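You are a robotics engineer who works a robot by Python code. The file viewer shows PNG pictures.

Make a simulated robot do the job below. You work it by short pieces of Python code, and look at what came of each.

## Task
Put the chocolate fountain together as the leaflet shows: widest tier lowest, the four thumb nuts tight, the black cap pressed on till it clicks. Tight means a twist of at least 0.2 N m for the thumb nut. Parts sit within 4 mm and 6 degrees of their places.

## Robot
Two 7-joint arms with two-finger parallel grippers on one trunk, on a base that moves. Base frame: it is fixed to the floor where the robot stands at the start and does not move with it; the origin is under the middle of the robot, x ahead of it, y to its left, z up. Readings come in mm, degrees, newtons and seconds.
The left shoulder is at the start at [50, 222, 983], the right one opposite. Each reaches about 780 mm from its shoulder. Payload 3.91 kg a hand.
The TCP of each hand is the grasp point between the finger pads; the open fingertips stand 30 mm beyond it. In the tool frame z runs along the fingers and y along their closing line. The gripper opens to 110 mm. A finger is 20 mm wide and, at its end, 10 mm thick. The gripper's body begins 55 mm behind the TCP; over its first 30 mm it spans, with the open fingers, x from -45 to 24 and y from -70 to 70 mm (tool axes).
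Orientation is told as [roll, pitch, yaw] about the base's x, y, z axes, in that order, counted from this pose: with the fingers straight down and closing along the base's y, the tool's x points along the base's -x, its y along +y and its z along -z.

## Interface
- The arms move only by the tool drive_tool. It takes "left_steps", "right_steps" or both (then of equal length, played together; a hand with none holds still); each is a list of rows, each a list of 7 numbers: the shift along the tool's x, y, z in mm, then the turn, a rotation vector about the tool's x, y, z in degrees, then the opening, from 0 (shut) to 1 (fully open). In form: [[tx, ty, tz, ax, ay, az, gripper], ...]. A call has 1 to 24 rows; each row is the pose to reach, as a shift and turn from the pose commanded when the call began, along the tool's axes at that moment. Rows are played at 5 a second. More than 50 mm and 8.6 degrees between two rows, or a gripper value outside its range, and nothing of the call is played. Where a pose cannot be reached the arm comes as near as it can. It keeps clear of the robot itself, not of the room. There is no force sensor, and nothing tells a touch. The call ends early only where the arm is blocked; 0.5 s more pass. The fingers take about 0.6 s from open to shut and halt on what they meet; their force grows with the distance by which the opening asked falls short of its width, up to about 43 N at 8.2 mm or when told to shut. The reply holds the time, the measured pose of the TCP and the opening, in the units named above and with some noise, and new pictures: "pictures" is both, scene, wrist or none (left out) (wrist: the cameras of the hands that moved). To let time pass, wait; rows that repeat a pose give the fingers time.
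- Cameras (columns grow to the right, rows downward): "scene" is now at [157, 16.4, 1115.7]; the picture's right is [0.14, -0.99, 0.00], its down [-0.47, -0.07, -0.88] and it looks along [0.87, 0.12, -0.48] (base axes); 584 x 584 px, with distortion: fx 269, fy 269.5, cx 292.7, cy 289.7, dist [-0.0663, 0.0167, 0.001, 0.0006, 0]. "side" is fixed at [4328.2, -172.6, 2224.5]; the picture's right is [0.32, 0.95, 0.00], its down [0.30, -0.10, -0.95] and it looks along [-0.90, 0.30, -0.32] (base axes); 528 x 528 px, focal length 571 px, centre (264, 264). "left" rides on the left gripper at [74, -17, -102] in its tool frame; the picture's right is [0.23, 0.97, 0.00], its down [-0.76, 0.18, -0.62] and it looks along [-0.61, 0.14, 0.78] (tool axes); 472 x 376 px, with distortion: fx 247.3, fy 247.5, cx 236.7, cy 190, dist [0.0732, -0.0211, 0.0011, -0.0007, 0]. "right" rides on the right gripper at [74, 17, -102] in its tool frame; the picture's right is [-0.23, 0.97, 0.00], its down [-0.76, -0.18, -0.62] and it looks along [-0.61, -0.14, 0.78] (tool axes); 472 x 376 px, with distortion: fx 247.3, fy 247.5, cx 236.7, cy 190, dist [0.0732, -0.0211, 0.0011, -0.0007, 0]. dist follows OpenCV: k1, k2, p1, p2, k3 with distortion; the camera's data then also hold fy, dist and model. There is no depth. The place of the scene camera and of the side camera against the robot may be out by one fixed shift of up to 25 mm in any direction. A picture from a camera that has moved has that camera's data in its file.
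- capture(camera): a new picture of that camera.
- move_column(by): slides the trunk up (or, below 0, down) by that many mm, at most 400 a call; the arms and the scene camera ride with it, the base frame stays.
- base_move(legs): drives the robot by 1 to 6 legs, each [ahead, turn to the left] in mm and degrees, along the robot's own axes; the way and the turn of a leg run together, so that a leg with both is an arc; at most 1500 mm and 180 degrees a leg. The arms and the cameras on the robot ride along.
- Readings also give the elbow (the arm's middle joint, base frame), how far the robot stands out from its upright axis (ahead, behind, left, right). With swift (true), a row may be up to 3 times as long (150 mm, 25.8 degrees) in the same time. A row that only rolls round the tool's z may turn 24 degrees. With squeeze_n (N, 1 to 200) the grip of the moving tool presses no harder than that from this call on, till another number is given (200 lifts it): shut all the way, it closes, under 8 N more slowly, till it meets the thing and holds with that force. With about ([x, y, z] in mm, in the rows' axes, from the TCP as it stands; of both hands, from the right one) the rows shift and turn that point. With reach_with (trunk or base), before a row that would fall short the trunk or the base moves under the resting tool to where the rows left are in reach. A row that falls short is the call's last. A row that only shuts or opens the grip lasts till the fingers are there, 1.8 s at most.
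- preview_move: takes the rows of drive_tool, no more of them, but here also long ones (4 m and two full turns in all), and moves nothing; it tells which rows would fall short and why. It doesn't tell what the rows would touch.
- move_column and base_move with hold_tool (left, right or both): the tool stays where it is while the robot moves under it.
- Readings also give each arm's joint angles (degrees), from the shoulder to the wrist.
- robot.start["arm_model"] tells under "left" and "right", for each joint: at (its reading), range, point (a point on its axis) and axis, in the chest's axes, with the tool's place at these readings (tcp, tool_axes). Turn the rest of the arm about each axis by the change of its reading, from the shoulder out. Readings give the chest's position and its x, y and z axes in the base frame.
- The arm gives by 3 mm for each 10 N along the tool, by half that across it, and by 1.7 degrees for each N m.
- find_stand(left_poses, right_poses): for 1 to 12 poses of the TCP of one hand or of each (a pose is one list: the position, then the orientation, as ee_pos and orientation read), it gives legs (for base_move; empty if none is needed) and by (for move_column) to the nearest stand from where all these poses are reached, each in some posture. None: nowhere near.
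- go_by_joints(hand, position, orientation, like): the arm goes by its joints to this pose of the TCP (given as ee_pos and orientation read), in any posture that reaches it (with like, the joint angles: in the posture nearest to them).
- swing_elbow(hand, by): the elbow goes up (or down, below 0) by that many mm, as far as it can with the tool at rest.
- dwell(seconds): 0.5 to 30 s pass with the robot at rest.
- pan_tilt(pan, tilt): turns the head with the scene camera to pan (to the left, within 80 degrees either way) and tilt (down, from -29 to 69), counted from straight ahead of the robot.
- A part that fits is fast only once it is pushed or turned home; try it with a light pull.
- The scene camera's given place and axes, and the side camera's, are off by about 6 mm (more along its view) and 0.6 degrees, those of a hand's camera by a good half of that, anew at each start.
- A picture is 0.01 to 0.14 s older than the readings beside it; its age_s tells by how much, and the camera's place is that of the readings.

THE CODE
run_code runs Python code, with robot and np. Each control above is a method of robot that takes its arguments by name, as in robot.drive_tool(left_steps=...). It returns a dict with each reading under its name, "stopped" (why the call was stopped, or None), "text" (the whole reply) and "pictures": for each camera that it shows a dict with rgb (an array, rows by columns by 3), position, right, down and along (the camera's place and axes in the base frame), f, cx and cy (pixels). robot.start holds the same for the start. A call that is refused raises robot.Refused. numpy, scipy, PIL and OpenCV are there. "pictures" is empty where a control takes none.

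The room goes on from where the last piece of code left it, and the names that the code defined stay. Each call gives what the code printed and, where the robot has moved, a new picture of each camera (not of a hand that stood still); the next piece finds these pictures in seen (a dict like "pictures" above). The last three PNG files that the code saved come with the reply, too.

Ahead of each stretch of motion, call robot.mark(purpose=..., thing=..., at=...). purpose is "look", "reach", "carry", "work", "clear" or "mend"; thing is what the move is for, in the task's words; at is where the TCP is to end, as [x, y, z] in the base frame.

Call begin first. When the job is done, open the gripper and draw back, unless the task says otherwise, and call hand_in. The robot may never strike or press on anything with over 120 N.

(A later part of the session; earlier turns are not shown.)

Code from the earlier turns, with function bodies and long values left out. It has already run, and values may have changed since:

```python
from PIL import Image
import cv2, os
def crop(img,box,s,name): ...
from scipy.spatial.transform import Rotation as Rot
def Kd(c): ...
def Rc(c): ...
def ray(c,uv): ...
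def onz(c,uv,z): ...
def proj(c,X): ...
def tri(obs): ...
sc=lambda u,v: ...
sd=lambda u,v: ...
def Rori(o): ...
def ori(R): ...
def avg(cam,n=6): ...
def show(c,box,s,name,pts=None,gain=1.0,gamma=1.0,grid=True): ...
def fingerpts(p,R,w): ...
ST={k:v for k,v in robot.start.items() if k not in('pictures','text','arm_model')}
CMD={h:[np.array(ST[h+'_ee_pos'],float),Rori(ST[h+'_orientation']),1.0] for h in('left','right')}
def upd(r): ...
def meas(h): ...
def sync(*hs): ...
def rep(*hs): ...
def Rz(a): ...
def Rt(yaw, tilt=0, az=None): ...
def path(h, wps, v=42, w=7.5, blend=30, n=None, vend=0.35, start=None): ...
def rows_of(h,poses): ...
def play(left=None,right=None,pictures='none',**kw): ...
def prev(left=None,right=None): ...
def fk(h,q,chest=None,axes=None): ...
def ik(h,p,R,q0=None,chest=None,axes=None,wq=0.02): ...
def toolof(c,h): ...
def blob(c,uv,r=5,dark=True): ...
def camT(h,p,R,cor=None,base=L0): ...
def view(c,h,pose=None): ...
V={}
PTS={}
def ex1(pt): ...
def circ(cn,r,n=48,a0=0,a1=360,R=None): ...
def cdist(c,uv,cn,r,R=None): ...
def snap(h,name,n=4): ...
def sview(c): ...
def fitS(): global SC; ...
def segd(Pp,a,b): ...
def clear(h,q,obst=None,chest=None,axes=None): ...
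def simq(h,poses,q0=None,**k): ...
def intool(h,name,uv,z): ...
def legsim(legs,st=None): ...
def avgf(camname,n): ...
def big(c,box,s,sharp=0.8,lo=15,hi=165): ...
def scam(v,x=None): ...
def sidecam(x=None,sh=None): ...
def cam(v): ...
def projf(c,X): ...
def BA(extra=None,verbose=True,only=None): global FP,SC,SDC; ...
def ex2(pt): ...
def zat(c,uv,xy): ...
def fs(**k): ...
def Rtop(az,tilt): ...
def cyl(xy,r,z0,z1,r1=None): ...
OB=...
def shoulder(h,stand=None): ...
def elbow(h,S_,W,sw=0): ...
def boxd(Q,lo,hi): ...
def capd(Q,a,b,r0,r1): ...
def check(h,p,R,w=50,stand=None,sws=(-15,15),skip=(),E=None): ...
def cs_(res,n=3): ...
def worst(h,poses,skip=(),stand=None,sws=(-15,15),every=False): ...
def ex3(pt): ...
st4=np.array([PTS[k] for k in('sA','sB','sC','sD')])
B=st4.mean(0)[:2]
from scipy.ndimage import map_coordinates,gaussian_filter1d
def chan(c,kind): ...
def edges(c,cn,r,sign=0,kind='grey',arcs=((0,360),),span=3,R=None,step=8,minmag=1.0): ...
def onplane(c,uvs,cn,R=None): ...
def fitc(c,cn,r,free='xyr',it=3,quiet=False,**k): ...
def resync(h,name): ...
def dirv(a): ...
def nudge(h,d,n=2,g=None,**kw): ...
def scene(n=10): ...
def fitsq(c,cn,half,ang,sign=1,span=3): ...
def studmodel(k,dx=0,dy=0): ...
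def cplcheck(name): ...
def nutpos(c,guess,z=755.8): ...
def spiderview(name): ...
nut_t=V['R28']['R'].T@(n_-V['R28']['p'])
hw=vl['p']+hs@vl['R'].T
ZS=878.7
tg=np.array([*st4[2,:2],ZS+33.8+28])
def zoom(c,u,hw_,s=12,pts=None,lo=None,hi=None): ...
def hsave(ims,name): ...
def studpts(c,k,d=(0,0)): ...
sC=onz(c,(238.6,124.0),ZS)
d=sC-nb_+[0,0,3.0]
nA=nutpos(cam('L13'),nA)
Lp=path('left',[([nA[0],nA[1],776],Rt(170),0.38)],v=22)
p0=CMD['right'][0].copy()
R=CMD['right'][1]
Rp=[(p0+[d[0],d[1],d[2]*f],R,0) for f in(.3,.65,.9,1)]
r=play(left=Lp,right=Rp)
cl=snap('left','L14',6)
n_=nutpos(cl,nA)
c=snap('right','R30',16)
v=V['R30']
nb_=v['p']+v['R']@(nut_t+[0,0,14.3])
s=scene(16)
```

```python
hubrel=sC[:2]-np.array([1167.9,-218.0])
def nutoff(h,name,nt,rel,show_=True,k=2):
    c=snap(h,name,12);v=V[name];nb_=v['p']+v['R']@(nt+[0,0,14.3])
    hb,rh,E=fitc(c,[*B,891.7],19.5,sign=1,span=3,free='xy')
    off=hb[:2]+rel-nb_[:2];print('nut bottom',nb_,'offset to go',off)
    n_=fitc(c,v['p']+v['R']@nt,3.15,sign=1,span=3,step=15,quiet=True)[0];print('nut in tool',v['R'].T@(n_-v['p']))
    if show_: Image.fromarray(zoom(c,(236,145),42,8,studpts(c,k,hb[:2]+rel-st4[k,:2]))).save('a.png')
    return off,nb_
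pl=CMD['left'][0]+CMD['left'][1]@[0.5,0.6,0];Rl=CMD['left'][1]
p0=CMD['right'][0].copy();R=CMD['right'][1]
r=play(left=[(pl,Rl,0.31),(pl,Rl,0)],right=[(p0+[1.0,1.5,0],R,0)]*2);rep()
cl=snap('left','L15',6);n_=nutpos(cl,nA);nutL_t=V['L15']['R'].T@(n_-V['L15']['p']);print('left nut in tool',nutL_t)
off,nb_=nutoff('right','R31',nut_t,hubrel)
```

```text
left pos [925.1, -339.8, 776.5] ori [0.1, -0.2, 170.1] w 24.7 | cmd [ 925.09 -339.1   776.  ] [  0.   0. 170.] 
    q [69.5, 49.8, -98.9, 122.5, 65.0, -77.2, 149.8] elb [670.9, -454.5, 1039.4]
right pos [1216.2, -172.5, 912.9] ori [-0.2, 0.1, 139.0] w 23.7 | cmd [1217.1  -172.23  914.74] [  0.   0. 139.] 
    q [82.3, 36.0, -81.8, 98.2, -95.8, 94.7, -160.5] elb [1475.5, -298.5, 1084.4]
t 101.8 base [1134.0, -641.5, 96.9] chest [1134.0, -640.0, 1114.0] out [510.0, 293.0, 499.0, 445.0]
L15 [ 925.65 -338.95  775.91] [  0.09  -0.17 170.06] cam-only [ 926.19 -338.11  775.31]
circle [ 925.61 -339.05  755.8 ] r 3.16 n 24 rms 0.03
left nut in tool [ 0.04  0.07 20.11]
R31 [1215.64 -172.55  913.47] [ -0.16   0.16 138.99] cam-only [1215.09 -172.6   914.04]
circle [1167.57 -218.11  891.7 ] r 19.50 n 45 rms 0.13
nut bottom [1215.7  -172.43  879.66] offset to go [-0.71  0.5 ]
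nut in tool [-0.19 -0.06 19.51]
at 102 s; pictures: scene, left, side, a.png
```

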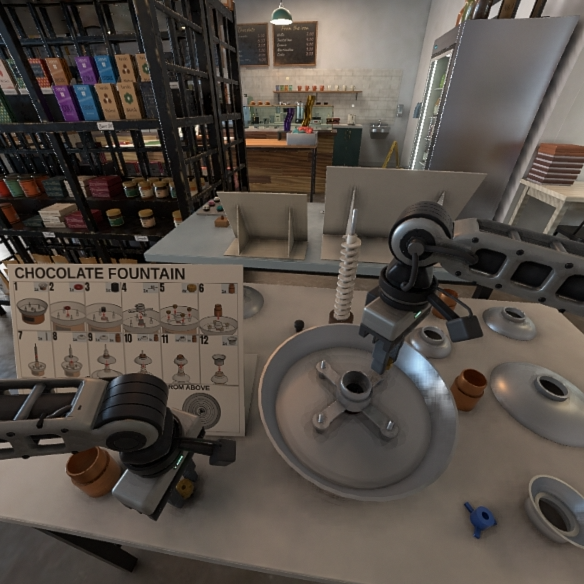

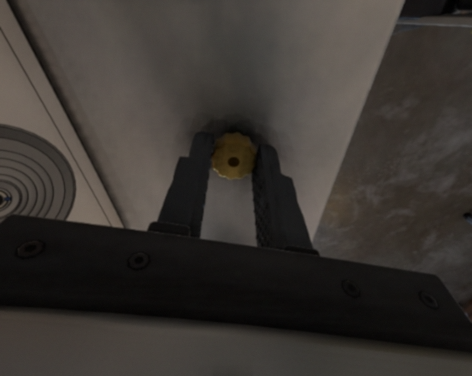

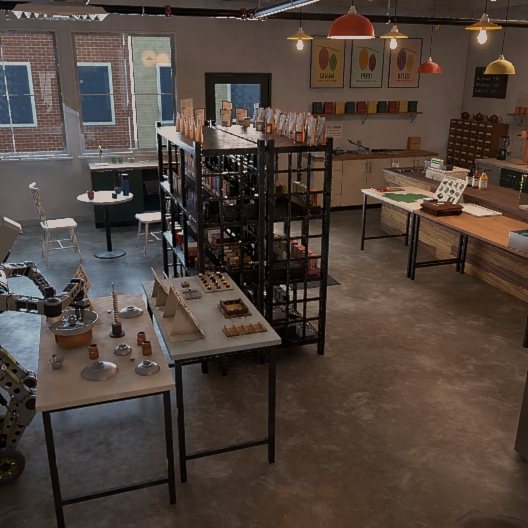

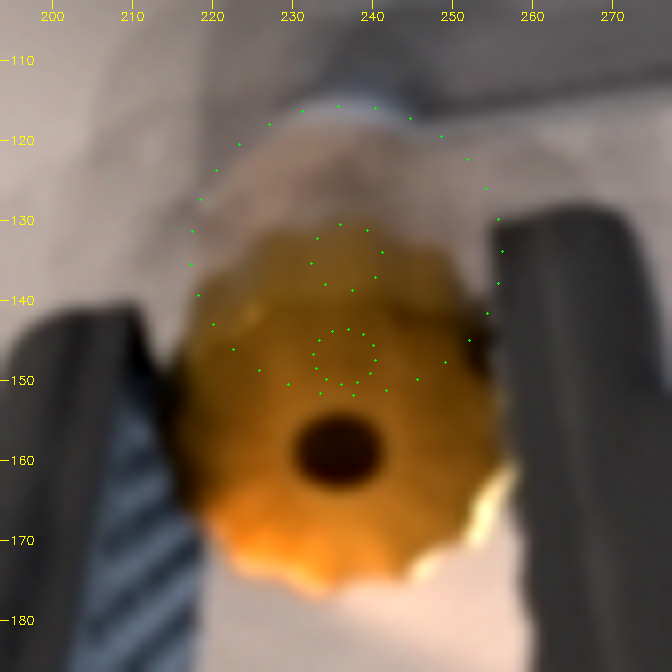

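```python
robot.mark(purpose='work',thing='thumb nut',at=[1216,-171,897])
p0=CMD['right'][0].copy();R=CMD['right'][1]
r=play(right=[(p0+[-0.4,0.3,-z],R,0) for z in(0.5,2,3.5,5)]);rep('right')
off,nb_=nutoff('right','R32',nut_t,hubrel)
```

```text
right pos [1216.6, -172.5, 908.1] ori [-0.2, 0.1, 139.0] w 23.7 | cmd [1216.7  -171.93  909.74] [  0.   0. 139.] 
    q [81.8, 35.9, -82.1, 98.1, -96.3, 94.1, -160.5] elb [1474.8, -295.6, 1079.0]
t 102.9 base [1134.0, -641.5, 96.9] chest [1134.0, -640.0, 1114.0] out [511.0, 293.0, 499.0, 445.0]
R32 [1216.   -173.09  907.85] [ -0.18   0.11 139.02] cam-only [1215.4  -173.68  907.59]
circle [1168.44 -218.82  891.7 ] r 19.50 n 45 rms 0.13
nut bottom [1216.04 -172.95  874.03] offset to go [-0.17  0.31]
nut in tool [-0.2  -0.06 19.51]
at 103 s; pictures: scene, right, side, a.png
```

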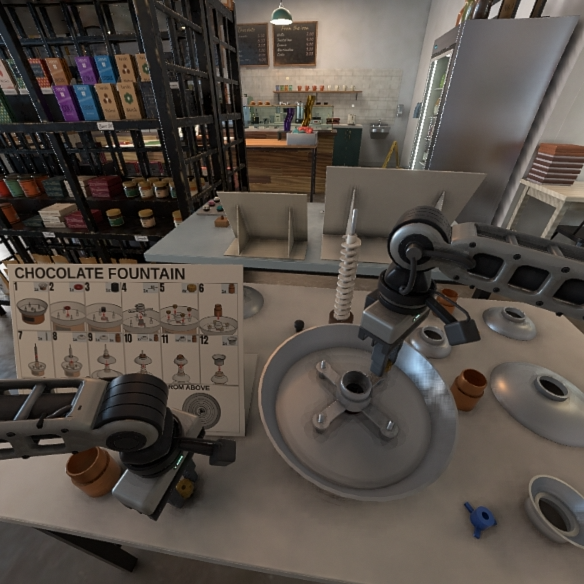

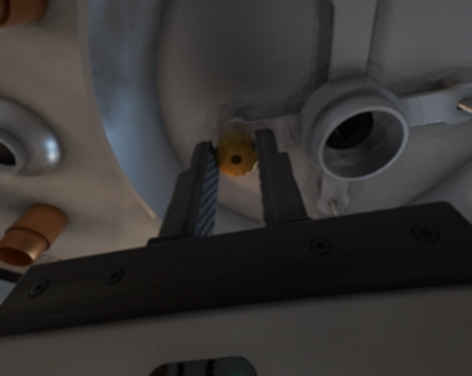

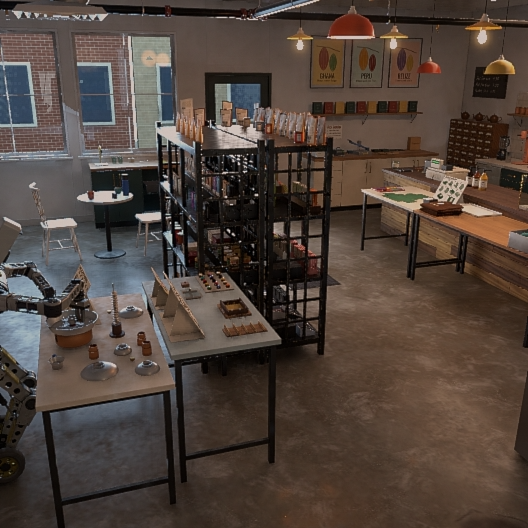

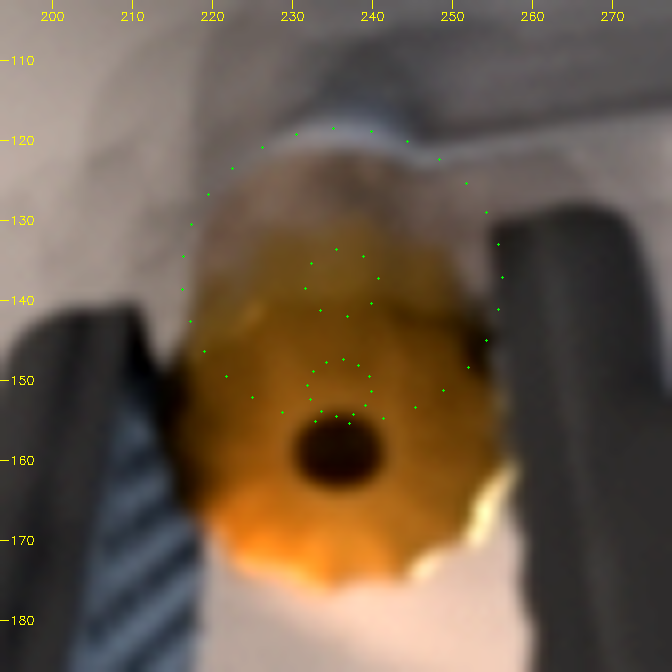

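```python
p0=CMD['right'][0].copy();R=CMD['right'][1]
r=play(right=[(p0+[-0.1,0.2,-z],R,0) for z in(2.5,5,7.5,10)]);rep('right')
off,nb_=nutoff('right','R33',nut_t,hubrel)
```

```text
right pos [1215.8, -171.3, 900.1] ori [-0.1, 0.0, 138.9] w 23.7 | cmd [1216.6  -171.73  899.74] [  0.   0. 139.] 
    q [81.0, 36.0, -82.4, 98.1, -97.0, 93.2, -160.7] elb [1477.6, -299.4, 1078.2]
t 103.9 base [1133.9, -641.4, 96.9] chest [1133.9, -639.8, 1114.0] out [511.0, 293.0, 499.0, 445.0]
R33 [1215.52 -171.51  899.89] [ -0.11   0.02 139.02] cam-only [1215.24 -171.72  899.68]
circle [1168.56 -217.56  891.7 ] r 19.50 n 45 rms 0.16
nut bottom [1215.49 -171.36  866.08] offset to go [ 0.5  -0.02]
nut in tool [ 0.01  0.03 19.51]
at 104 s; pictures: scene, right, side, a.png
```

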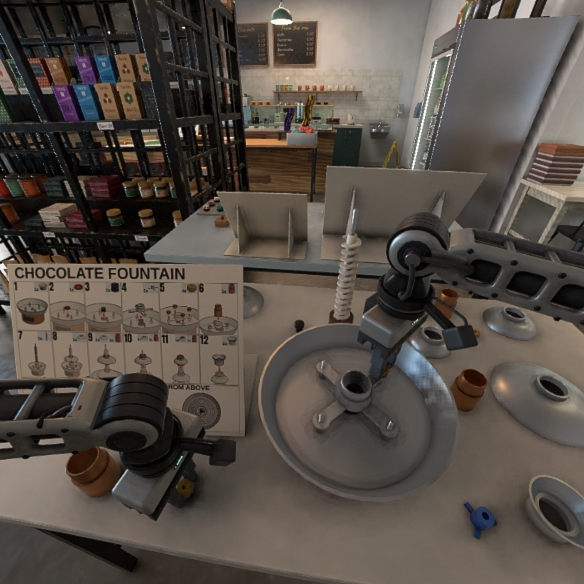

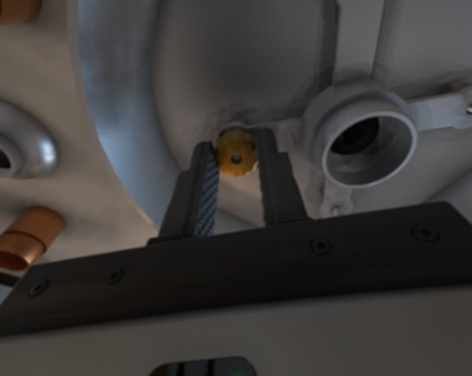

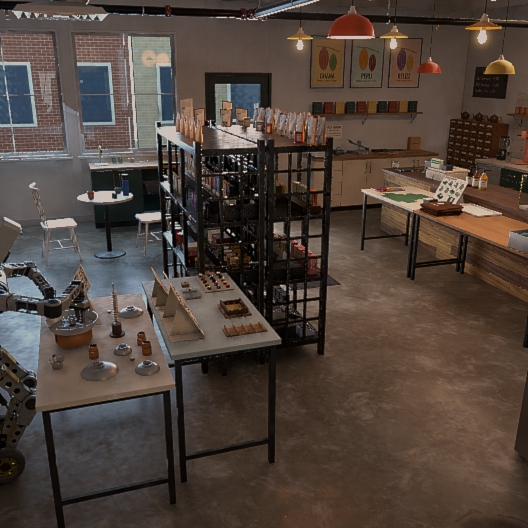

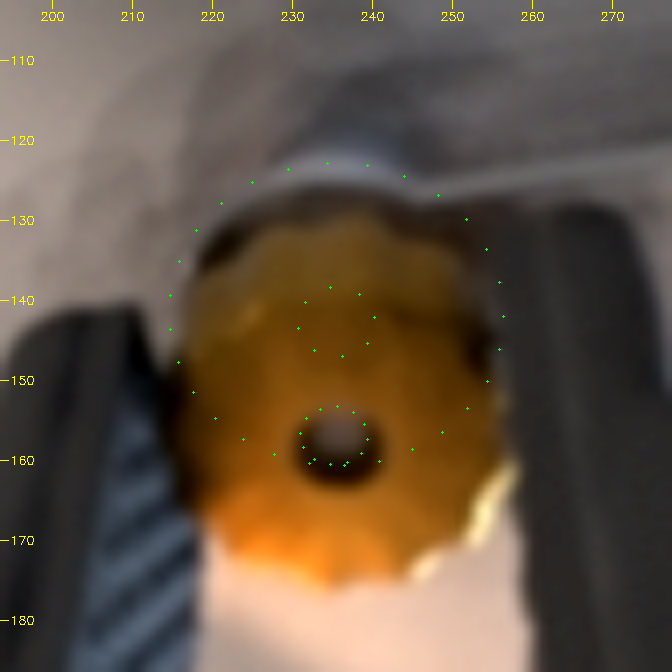

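```python
def roll(h,deg,feed=0.0,step=21,g=0,**kw):
    p0,R,_=CMD[h];n=int(np.ceil(abs(deg)/step));f=np.arange(1,n+1)/n
    rows=[[0,0,float(feed*t),0,0,float(deg*t),g] for t in f]
    r=upd(robot.drive_tool(**{h+'_steps':rows},pictures='none',**kw))
    CMD[h]=[p0+feed*R[:,2],R@Rot.from_euler('z',deg,degrees=True).as_matrix(),g]
    if r.get('stopped'): print(r['text'])
    return r
try: r=roll('right',160,1.5,squeeze_n=25)
except robot.Refused as e:
    print('refused',e);r=roll('right',160,0,squeeze_n=25)
rep('right')
off,nb_=nutoff('right','R34',nut_t,hubrel)
```

```text
right pos [1216.0, -171.4, 899.6] ori [0.0, 0.0, -21.1] w 24.0 | cmd [1216.6  -171.73  898.24] [  0.   0. -21.] 
    q [75.4, 35.0, -75.1, 97.7, -101.0, 97.9, -1.5] elb [1473.6, -296.1, 1055.8]
t 106.0 base [1134.0, -641.5, 96.9] chest [1134.0, -640.5, 1114.1] out [530.0, 293.0, 499.0, 444.0]
R34 [1215.8  -171.25  899.84] [ -0.06  -0.02 -21.04] cam-only [1215.59 -171.09  900.08]
circle [1168.87 -217.73  891.7 ] r 19.50 n 40 rms 0.08
nut bottom [1215.91 -171.35  866.03] offset to go [ 0.38 -0.2 ]
nut in tool [-0.16 -0.03 19.51]
at 106 s; pictures: scene, right, side, a.png
```

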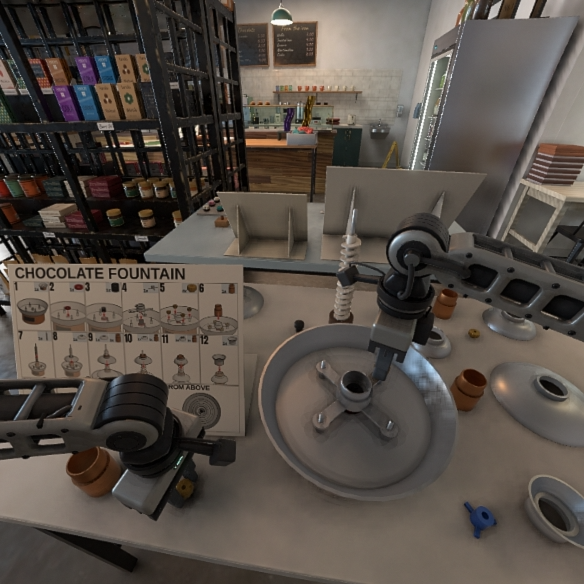

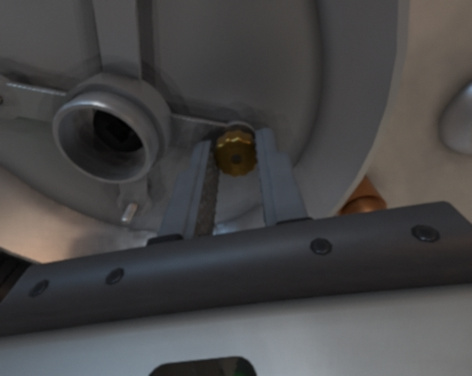

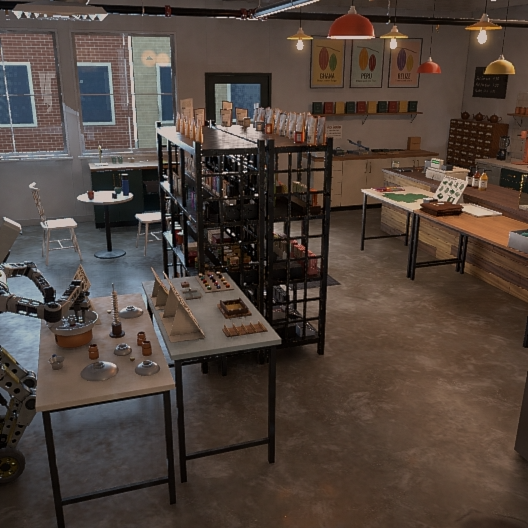

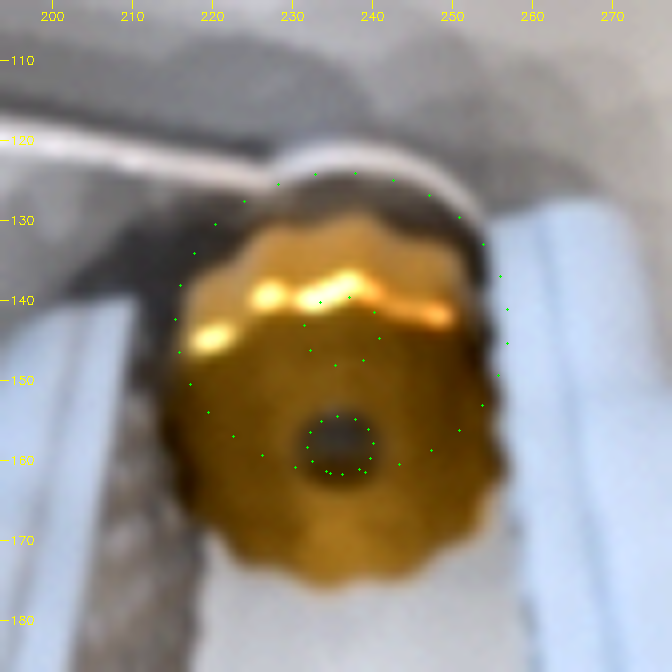

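```python
r=roll('right',165,1.0);rep('right')
off,nb_=nutoff('right','R35',nut_t,hubrel,show_=False)
hsave([zoom(cam(n),(236,152),32,9) for n in('R33','R34','R35')],'a.png')
```

```text
right pos [1216.0, -172.0, 900.5] ori [0.1, -0.1, 173.9] w 24.0 | cmd [1216.6  -171.73  897.24] [  0.   0. 174.] 
    q [69.6, 33.5, -67.4, 97.9, -105.7, 102.6, 162.3] elb [1469.5, -301.2, 1030.9]
t 107.9 base [1134.0, -641.5, 96.9] chest [1133.2, -641.4, 1114.2] out [515.0, 293.0, 499.0, 441.0]
R35 [1215.83 -172.26  899.93] [  0.06  -0.07 174.01] cam-only [1215.65 -172.52  899.35]
circle [1167.4  -218.68  891.7 ] r 19.50 n 23 rms 0.44
nut bottom [1215.65 -172.25  866.11] offset to go [-0.83 -0.26]
nut in tool [ 0.12  0.01 19.51]
at 108 s; pictures: scene, right, side, a.png
```

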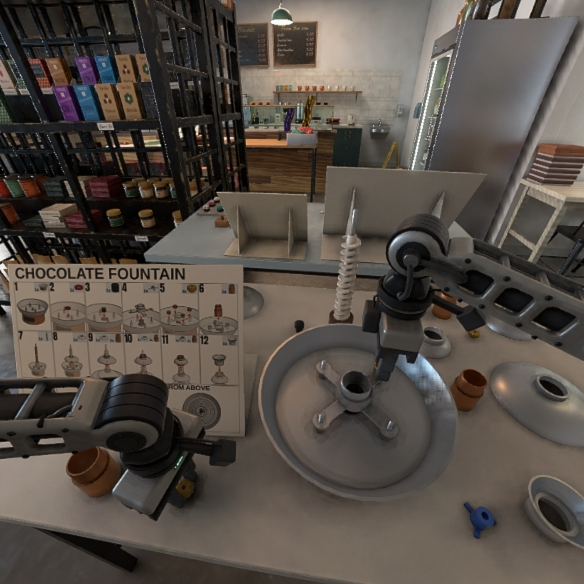

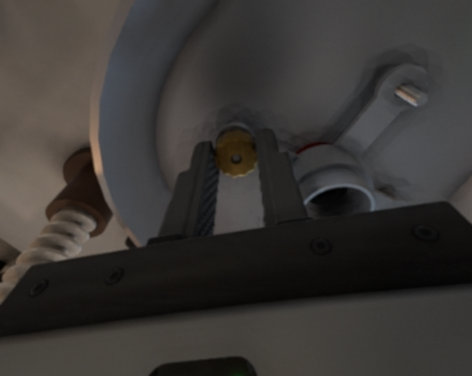

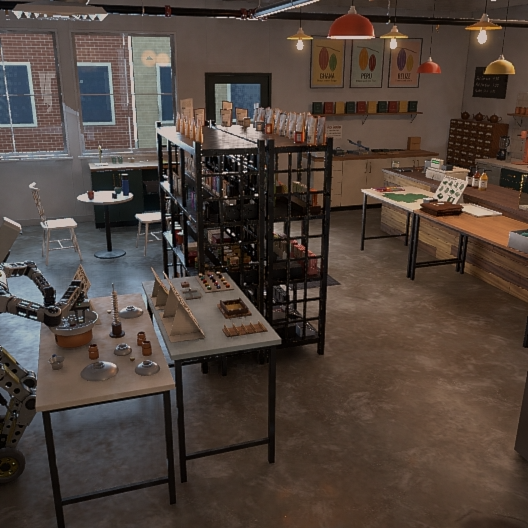

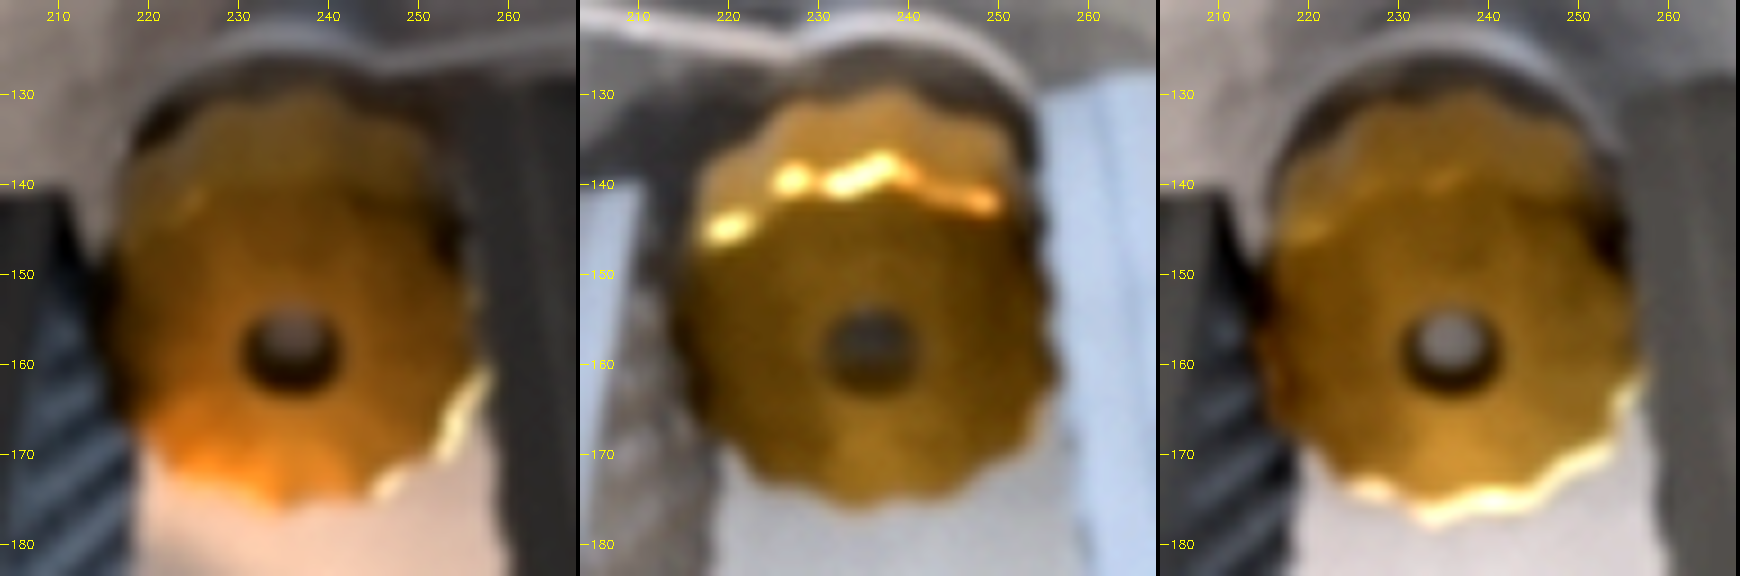

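```python
def knurl(h,name,zt):
    c=camT(h,np.zeros(3),np.eye(3));c['rgb']=V[name]['rgb'];g=chan(c,'warm')
    cn=np.array([0,0,zt],float)
    try: cn=fitc(c,cn,3.15,sign=1,span=3,step=15,quiet=True,free='xy',arcs=((110,250),))[0]
    except Exception: pass
    an=np.arange(128,233,2.);rs=np.arange(9.5,15.5,.1);out=[]
    for a in an:
        q=projf(c,cn+np.c_[rs*np.cos(np.radians(a)),rs*np.sin(np.radians(a)),0*rs]);pr=gaussian_filter1d(map_coordinates(g,[q[:,1],q[:,0]],order=1),3)
        mid=(pr[:8].mean()+pr[-8:].mean())/2;i=np.argmax(pr<mid);out.append(rs[max(i-1,0)]+.1*(pr[i-1]-mid)/(pr[i-1]-pr[i]+1e-9))
    t=np.radians(an);A=np.c_[np.ones_like(t),np.cos(t),np.sin(t),np.cos(12*t),np.sin(12*t)];x=np.linalg.lstsq(A,np.array(out),rcond=None)[0]
    return round(float(np.degrees(np.arctan2(x[4],x[3]))/12%30),1),round(float(np.hypot(x[3],x[4])),2)
print([knurl('right',n,19.5) for n in('R28','R29','R32','R33','R34','R35')])
def rewind(h,deg,dz=0.0,op=0.31,**kw):
    p0,R,_=CMD[h];n=int(np.ceil(abs(deg)/23));f=np.arange(1,n+1)/n
    rows=[[0,0,0,0,0,0,op]]+[[0,0,float(dz*t),0,0,float(-deg*t),op] for t in f]
    r=upd(robot.drive_tool(**{h+'_steps':rows},pictures='none',**kw))
    CMD[h]=[p0+dz*R[:,2],R@Rot.from_euler('z',-deg,degrees=True).as_matrix(),op]
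    if r.get('stopped'): print(r['text'])
    return r
rewind('right',325,-0.5);rep('right')
c=snap('right','R36',10);v=V['R36']
zt=v['p'][2]-879.5
n_=fitc(c,v['p']+v['R']@[0,0,zt],3.15,sign=1,span=3,step=15,free='xy',arcs=((60,210),))[0];print('nut in tool',v['R'].T@(n_-v['p']))
hsave([zoom(cam(n),(236,152),40,8) for n in('R35','R36')],'a.png')
```

```text
[(19.0, 0.29), (21.1, 0.28), (21.4, 0.28), (21.4, 0.29), (18.2, 0.27), (19.2, 0.22)]
right pos [1216.0, -172.9, 897.0] ori [0.2, 0.3, 139.2] w 33.9 | cmd [1216.6  -171.73  897.74] [  0.   0. 139.] 
    q [81.2, 35.8, -83.5, 97.6, -96.8, 92.5, -160.9] elb [1475.8, -296.0, 1080.1]
t 111.8 base [1134.0, -641.5, 96.9] chest [1133.2, -641.1, 1114.2] out [511.0, 293.0, 499.0, 444.0]
R36 [1214.99 -172.62  896.75] [  0.13   0.3  139.21] cam-only [1213.99 -172.34  896.49]
circle [1214.9  -171.87  879.5 ] r 3.15 n 10 rms 0.03
nut in tool [-0.65 -0.55 17.24]
at 112 s; pictures: scene, right, side, a.png
```

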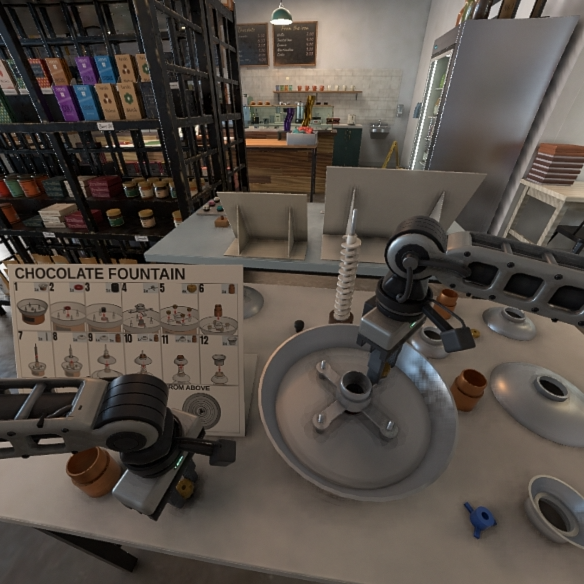

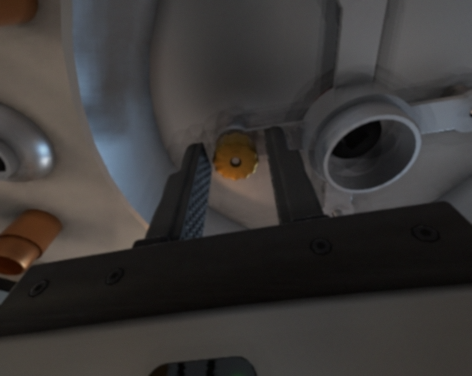

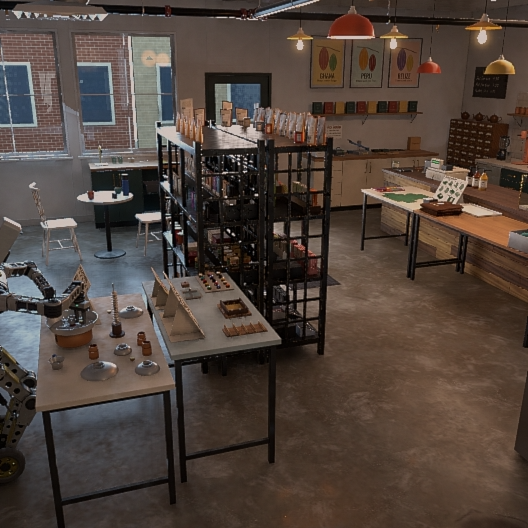

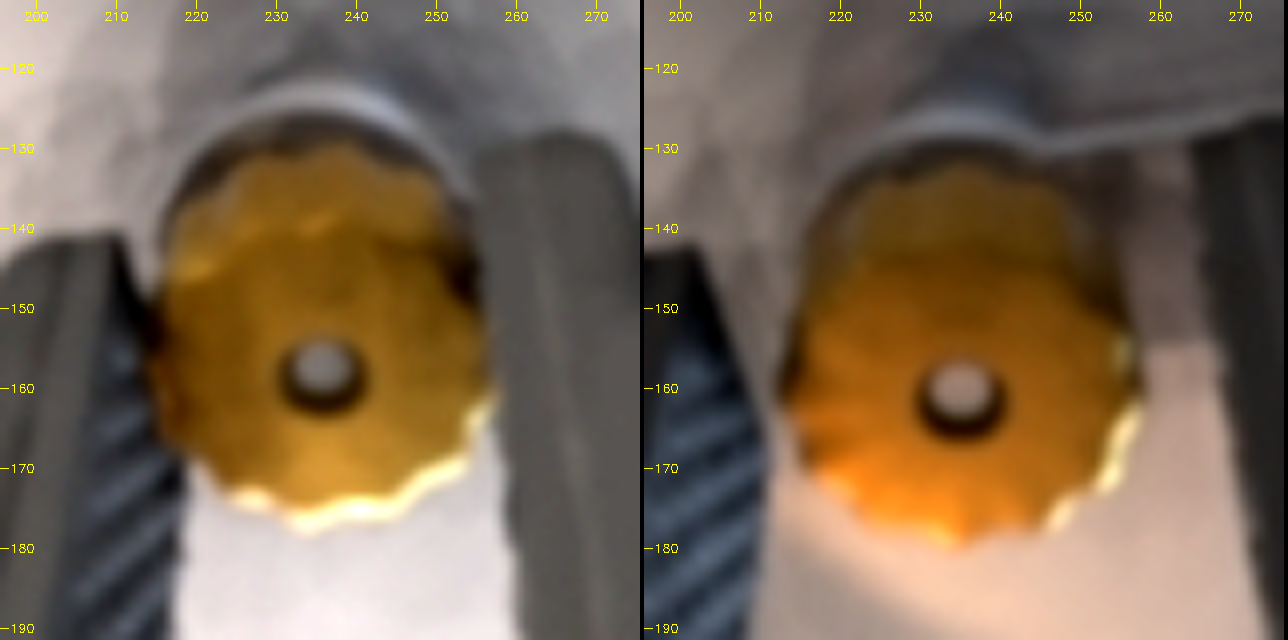

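```python
def grip(h,d=(0,0,0),**kw):
    p0,R,_=CMD[h];return play(**{h:[(p0+R@np.array(d,float),R,0)]},**kw)
grip('right',(-0.4,-0.3,0));snap('right','R37',8);print(ST['right_width'],knurl('right','R37',17.3))
roll('right',325,1.0,step=22);rep('right');snap('right','R38',8);print(knurl('right','R38',17.3))
hsave([zoom(cam(n),(236,152),40,8) for n in('R37','R38')],'a.png')
```

```text
R37 [1215.28 -172.41  896.89] [  0.02   0.35 139.22] cam-only [1214.25 -172.11  896.68]
24.0 (15.3, 0.31)
right pos [1215.4, -171.7, 895.7] ori [0.2, 0.0, 174.2] w 24.0 | cmd [1216.5  -171.25  896.74] [  0.   0. 174.] 
    q [69.7, 33.5, -68.0, 97.6, -105.4, 102.2, 161.9] elb [1466.0, -302.0, 1032.4]
t 116.2 base [1133.9, -641.5, 96.9] chest [1133.9, -641.7, 1112.4] out [516.0, 293.0, 500.0, 441.0]
R38 [1215.14 -171.47  895.52] [  0.17  -0.03 174.19] cam-only [1214.87 -171.24  895.33]
(13.5, 0.17)
at 116 s; pictures: scene, right, side, a.png
```

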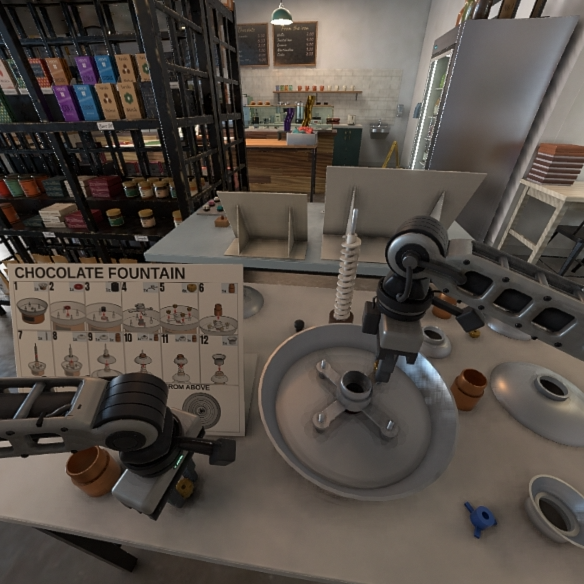

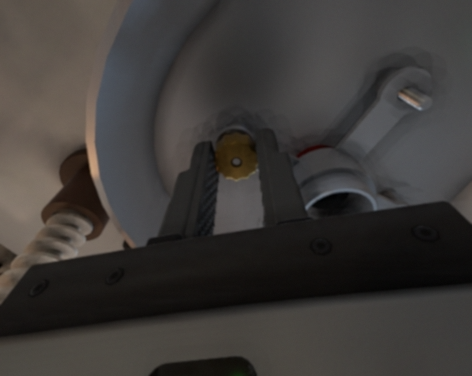

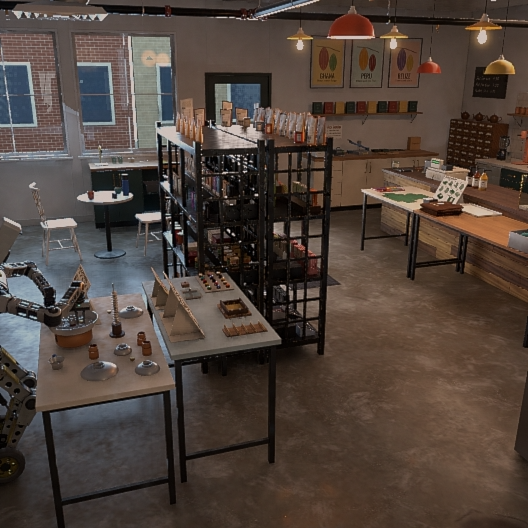

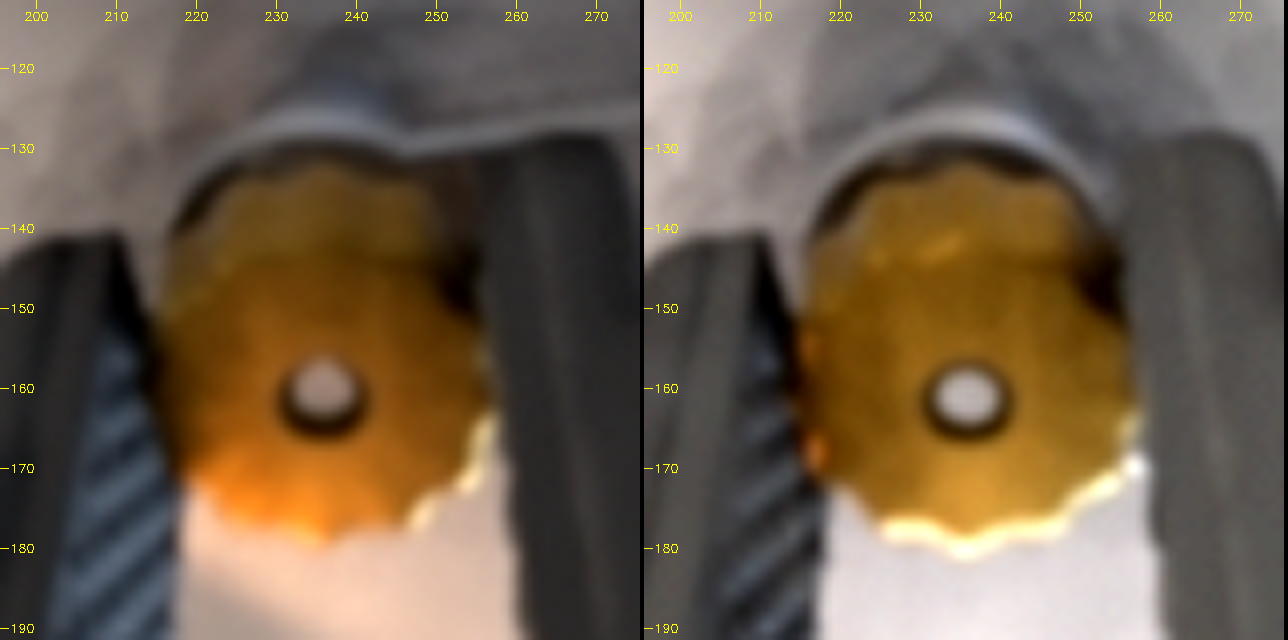

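```python
def cycle(h,deg,n0,n1,zt,dz=-0.5,d=(0,0,0)):
    rewind(h,deg,dz);grip(h,d);snap(h,n0,8);k0=knurl(h,n0,zt);w0=ST[h+'_width']
    roll(h,deg,1.0,step=22);rep(h);snap(h,n1,8);print('knurl',k0,knurl(h,n1,zt),'width',w0,ST[h+'_width'])
    hsave([zoom(cam(n),(236,152),40,8) for n in(n0,n1)],'a.png')
cycle('right',325,'R39','R40',17.5)
```

```text
R39 [1215.2  -170.84  896.48] [ -0.05   0.11 139.41] cam-only [1214.51 -170.58  895.76]
right pos [1215.8, -172.3, 895.7] ori [0.0, 0.0, 174.0] w 23.9 | cmd [1216.5  -171.25  896.24] [  0.   0. 174.] 
    q [70.0, 33.6, -68.3, 97.8, -105.3, 102.1, 162.3] elb [1464.7, -303.1, 1032.3]
t 124.3 base [1133.9, -641.4, 96.9] chest [1133.0, -641.7, 1111.5] out [516.0, 293.0, 500.0, 441.0]
R40 [1215.72 -172.05  895.46] [ -0.01   0.07 174.1 ] cam-only [1215.64 -171.8   895.23]
knurl (9.6, 0.29) (10.0, 0.15) width 24.0 23.9
at 124 s; pictures: scene, side, a.png
```

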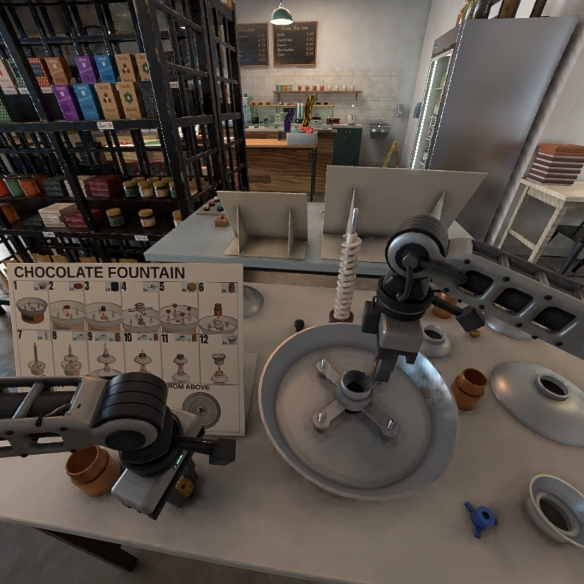

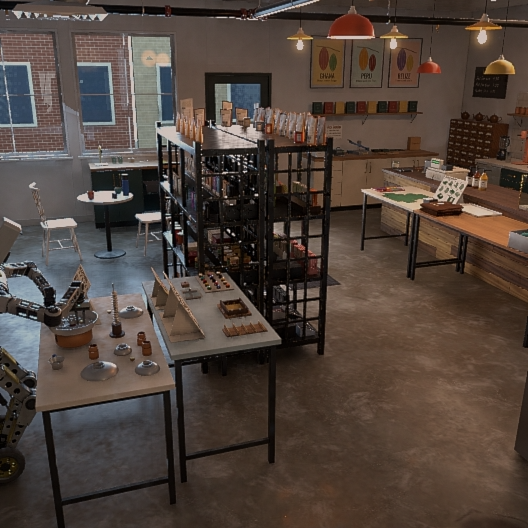

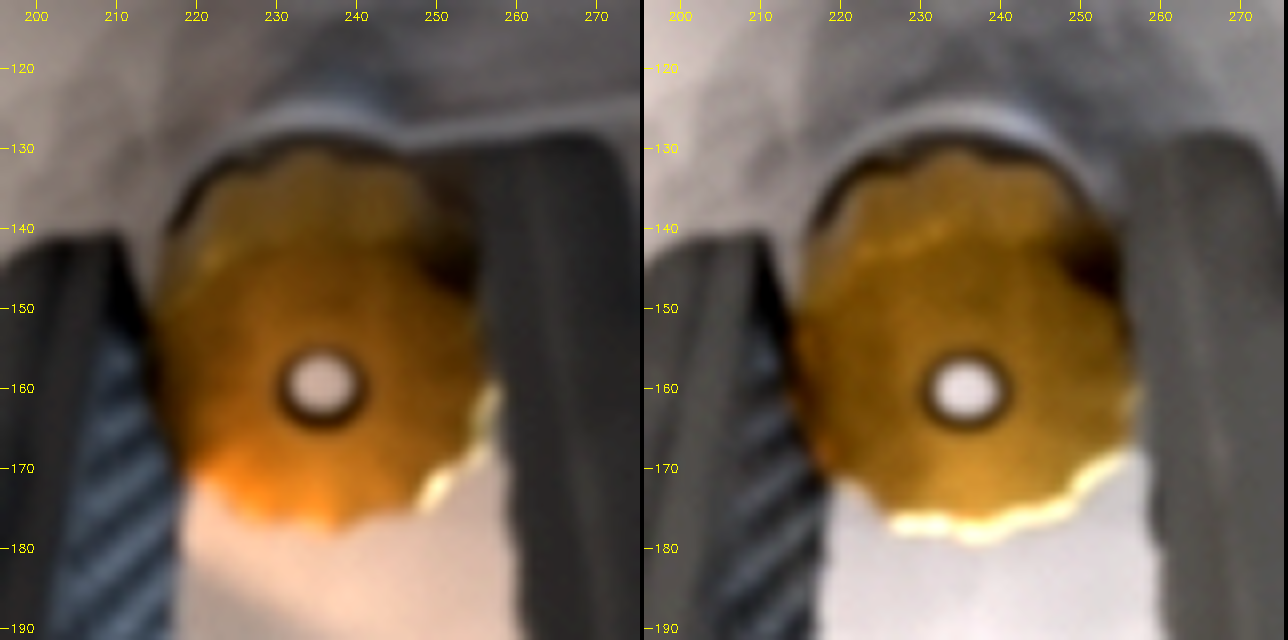

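```python
def tiprise(h,name,zt):
    c=camT(h,np.zeros(3),np.eye(3));c['rgb']=V[name]['rgb'];im=c['rgb'].astype(float)
    g=chan(c,'warm');u=proj(c,[[0,0,zt]])
    # nut body from its far and side outline, stud top from its grey disc
    b=cv2.GaussianBlur(im[...,2],(0,0),0.6);y0,x0=int(u[1])-8,int(u[0])-8;sub=cv2.GaussianBlur(b,(0,0),1.5)[y0:y0+17,x0:x0+17];j,i=np.unravel_index(sub.argmax(),sub.shape)
    X=onz(c,(x0+i,y0+j),zt)
    c2=dict(c,rgb=np.dstack([im[...,2]]*3));st_,rs,_=fitc(c2,X,2.4,sign=-1,span=1.5,step=15,quiet=True,arcs=((90,270),),free='xy')
    c3=dict(c,rgb=np.dstack([im[...,0]]*3));ho,rh,_=fitc(c3,X+[-.3,0,0],3.2,sign=1,span=1.5,step=15,quiet=True,arcs=((100,260),),free='xy')
    return (st_-ho)[:2].round(2),ho.round(1)
for n,zt in(('R33',19.5),('R34',19.5),('R35',19.5),('R36',17.3),('R37',17.3),('R38',17.3),('R39',17.5),('R40',17.5)): print(n,tiprise('right',n,zt))
hsave([zoom(cam(n),(236,160),10,22,lo=0,hi=130) for n in('R33','R37','R39')]+[zoom(cam(n),(236,160),10,22,lo=0,hi=130) for n in('R40',)],'a.png')
```

```text
R33 (array([2.06, 0.51]), array([ 0. ,  0. , 19.5]))
R34 (array([1.8 , 0.38]), array([-0. , -0.1, 19.5]))
R35 (array([1.51, 0.16]), array([-0. , -0. , 19.5]))
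R36 (array([1.49, 0.16]), array([-0.6, -0.6, 17.3]))
R37 (array([1.46, 0.22]), array([-0.6, -0.1, 17.3]))
R38 (array([1.15, 0.12]), array([-0.9, -0.1, 17.3]))
R39 (array([1.1 , 0.11]), array([-0. , -0. , 17.5]))
R40 (array([0.97, 0.08]), array([-0.3, -0.1, 17.5]))
at 124 s; pictures: a.png
```

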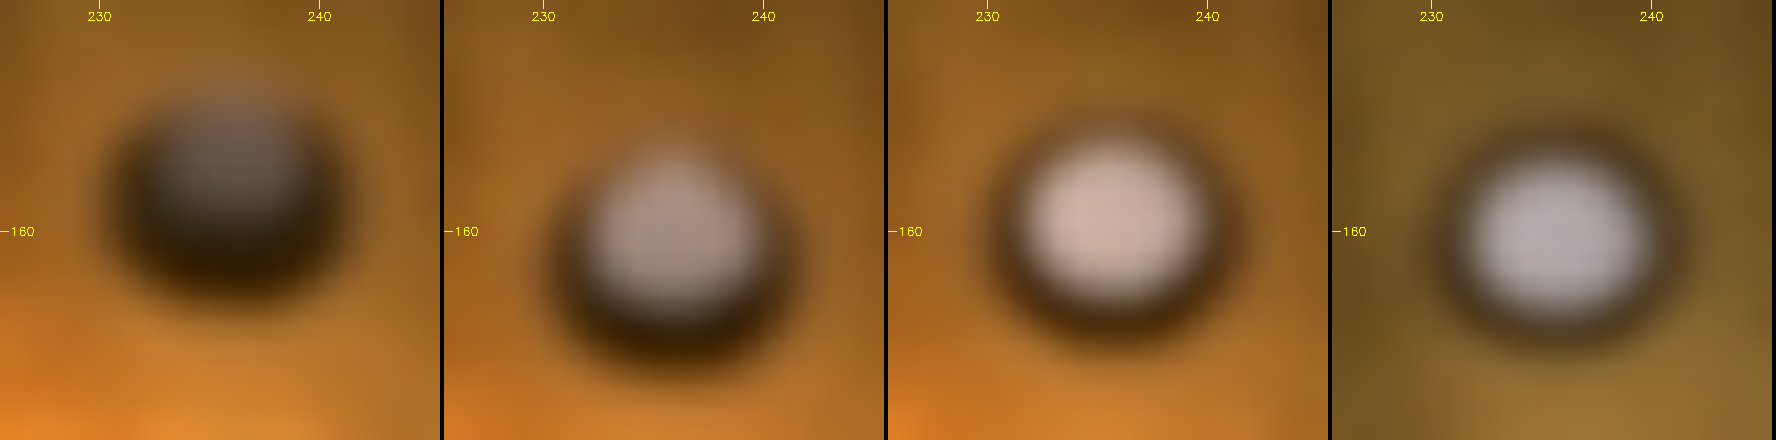

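```python
roll('right',8,0);rep('right');snap('right','R41',12);print(knurl('right','R40',17.5),knurl('right','R41',17.5))
hsave([zoom(cam(n),(236,155),30,12) for n in('R40','R41')],'a.png')
```

```text
right pos [1215.9, -172.2, 895.7] ori [-0.1, 0.1, 166.4] w 23.9 | cmd [1216.5  -171.25  896.24] [  0.   0. 166.] 
    q [69.6, 33.5, -67.6, 97.8, -105.7, 102.5, 170.0] elb [1465.8, -305.4, 1025.9]
t 125.0 base [1133.9, -641.5, 96.9] chest [1133.0, -641.7, 1111.4] out [517.0, 293.0, 500.0, 440.0]
R41 [1215.26 -171.91  895.19] [ -0.07   0.1  166.34] cam-only [1214.62 -171.61  894.69]
(10.0, 0.15) (10.5, 0.17)
at 125 s; pictures: scene, right, side, a.png
```

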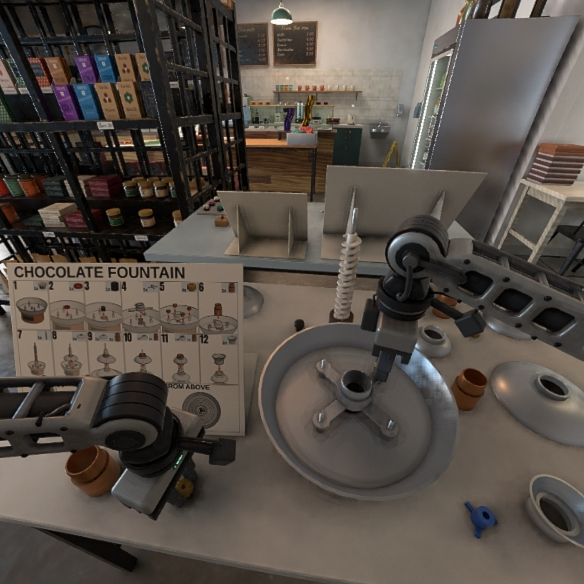

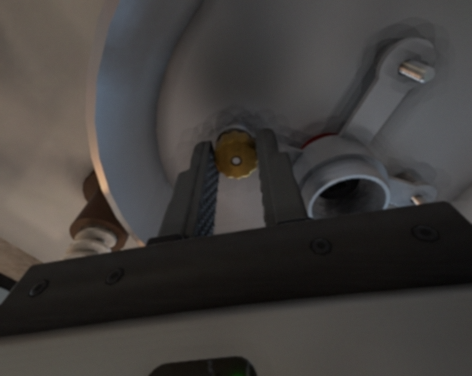

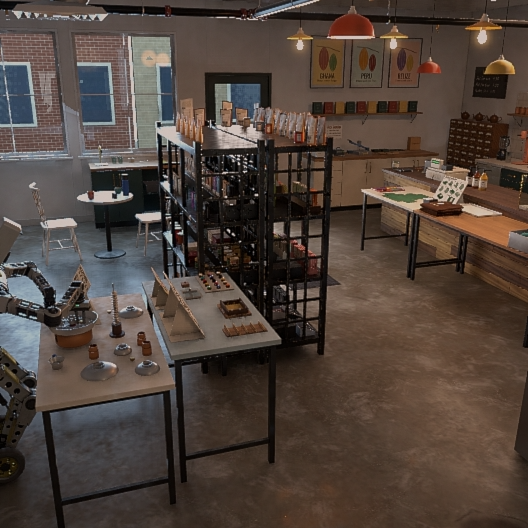

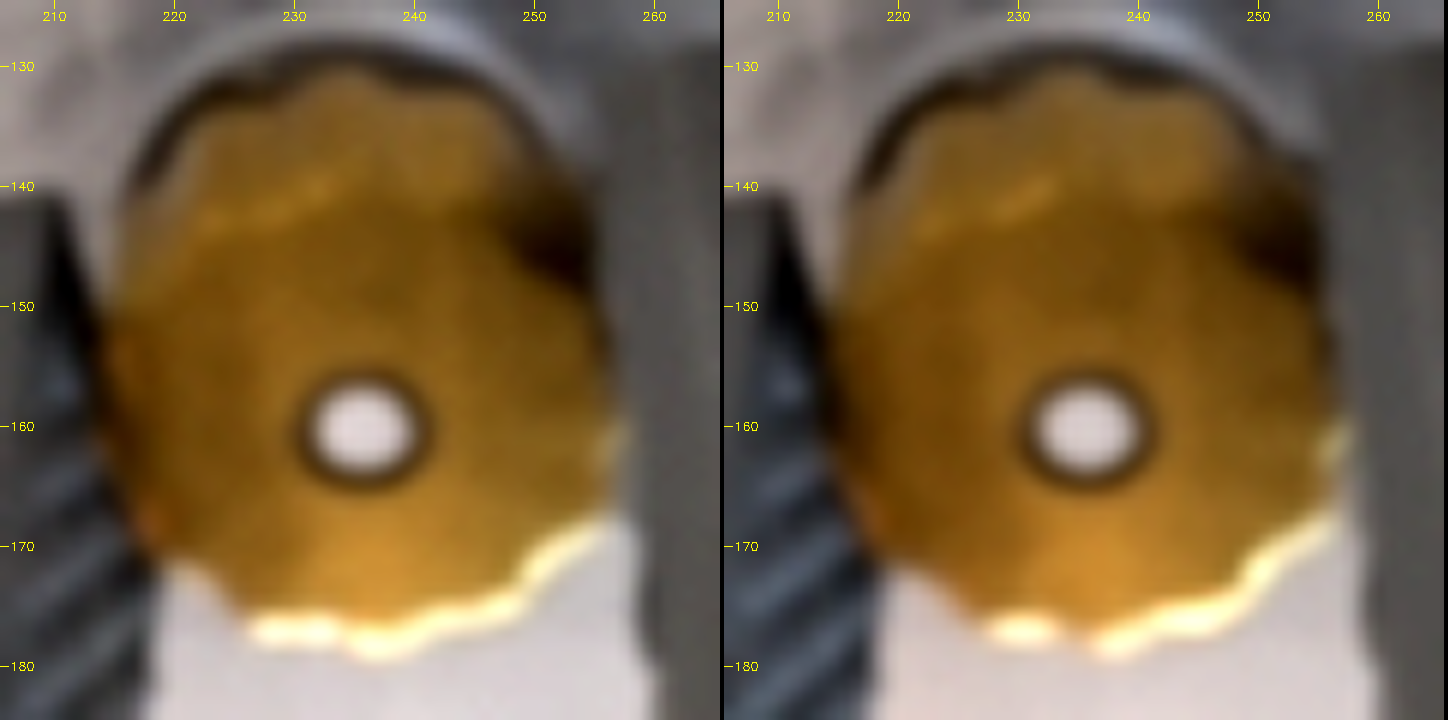

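```python
cycle('right',335,'R42','R43',18)
print(tiprise('right','R42',18),tiprise('right','R43',18))
```

```text
R42 [1216.   -172.48  895.76] [ -0.03   0.24 141.26] cam-only [1215.49 -172.85  895.63]
right pos [1216.3, -170.8, 895.3] ori [0.2, 0.1, 166.0] w 24.8 | cmd [1216.5  -171.25  895.74] [  0.   0. 166.] 
    q [69.0, 33.3, -67.3, 97.6, -106.1, 102.7, 170.0] elb [1466.7, -305.7, 1028.8]
t 133.3 base [1134.0, -641.5, 96.9] chest [1134.2, -641.9, 1114.6] out [517.0, 293.0, 499.0, 440.0]
R43 [1216.33 -171.44  895.26] [  0.16   0.11 166.01] cam-only [1216.35 -172.09  895.21]
knurl (14.9, 0.23) (13.9, 0.09) width 24.7 24.8
(array([0.97, 0.07]), array([-0.9, -0. , 18. ])) (array([ 0.81, -0.06]), array([-1.4,  0. , 18. ]))
at 133 s; pictures: scene, side, a.png
```

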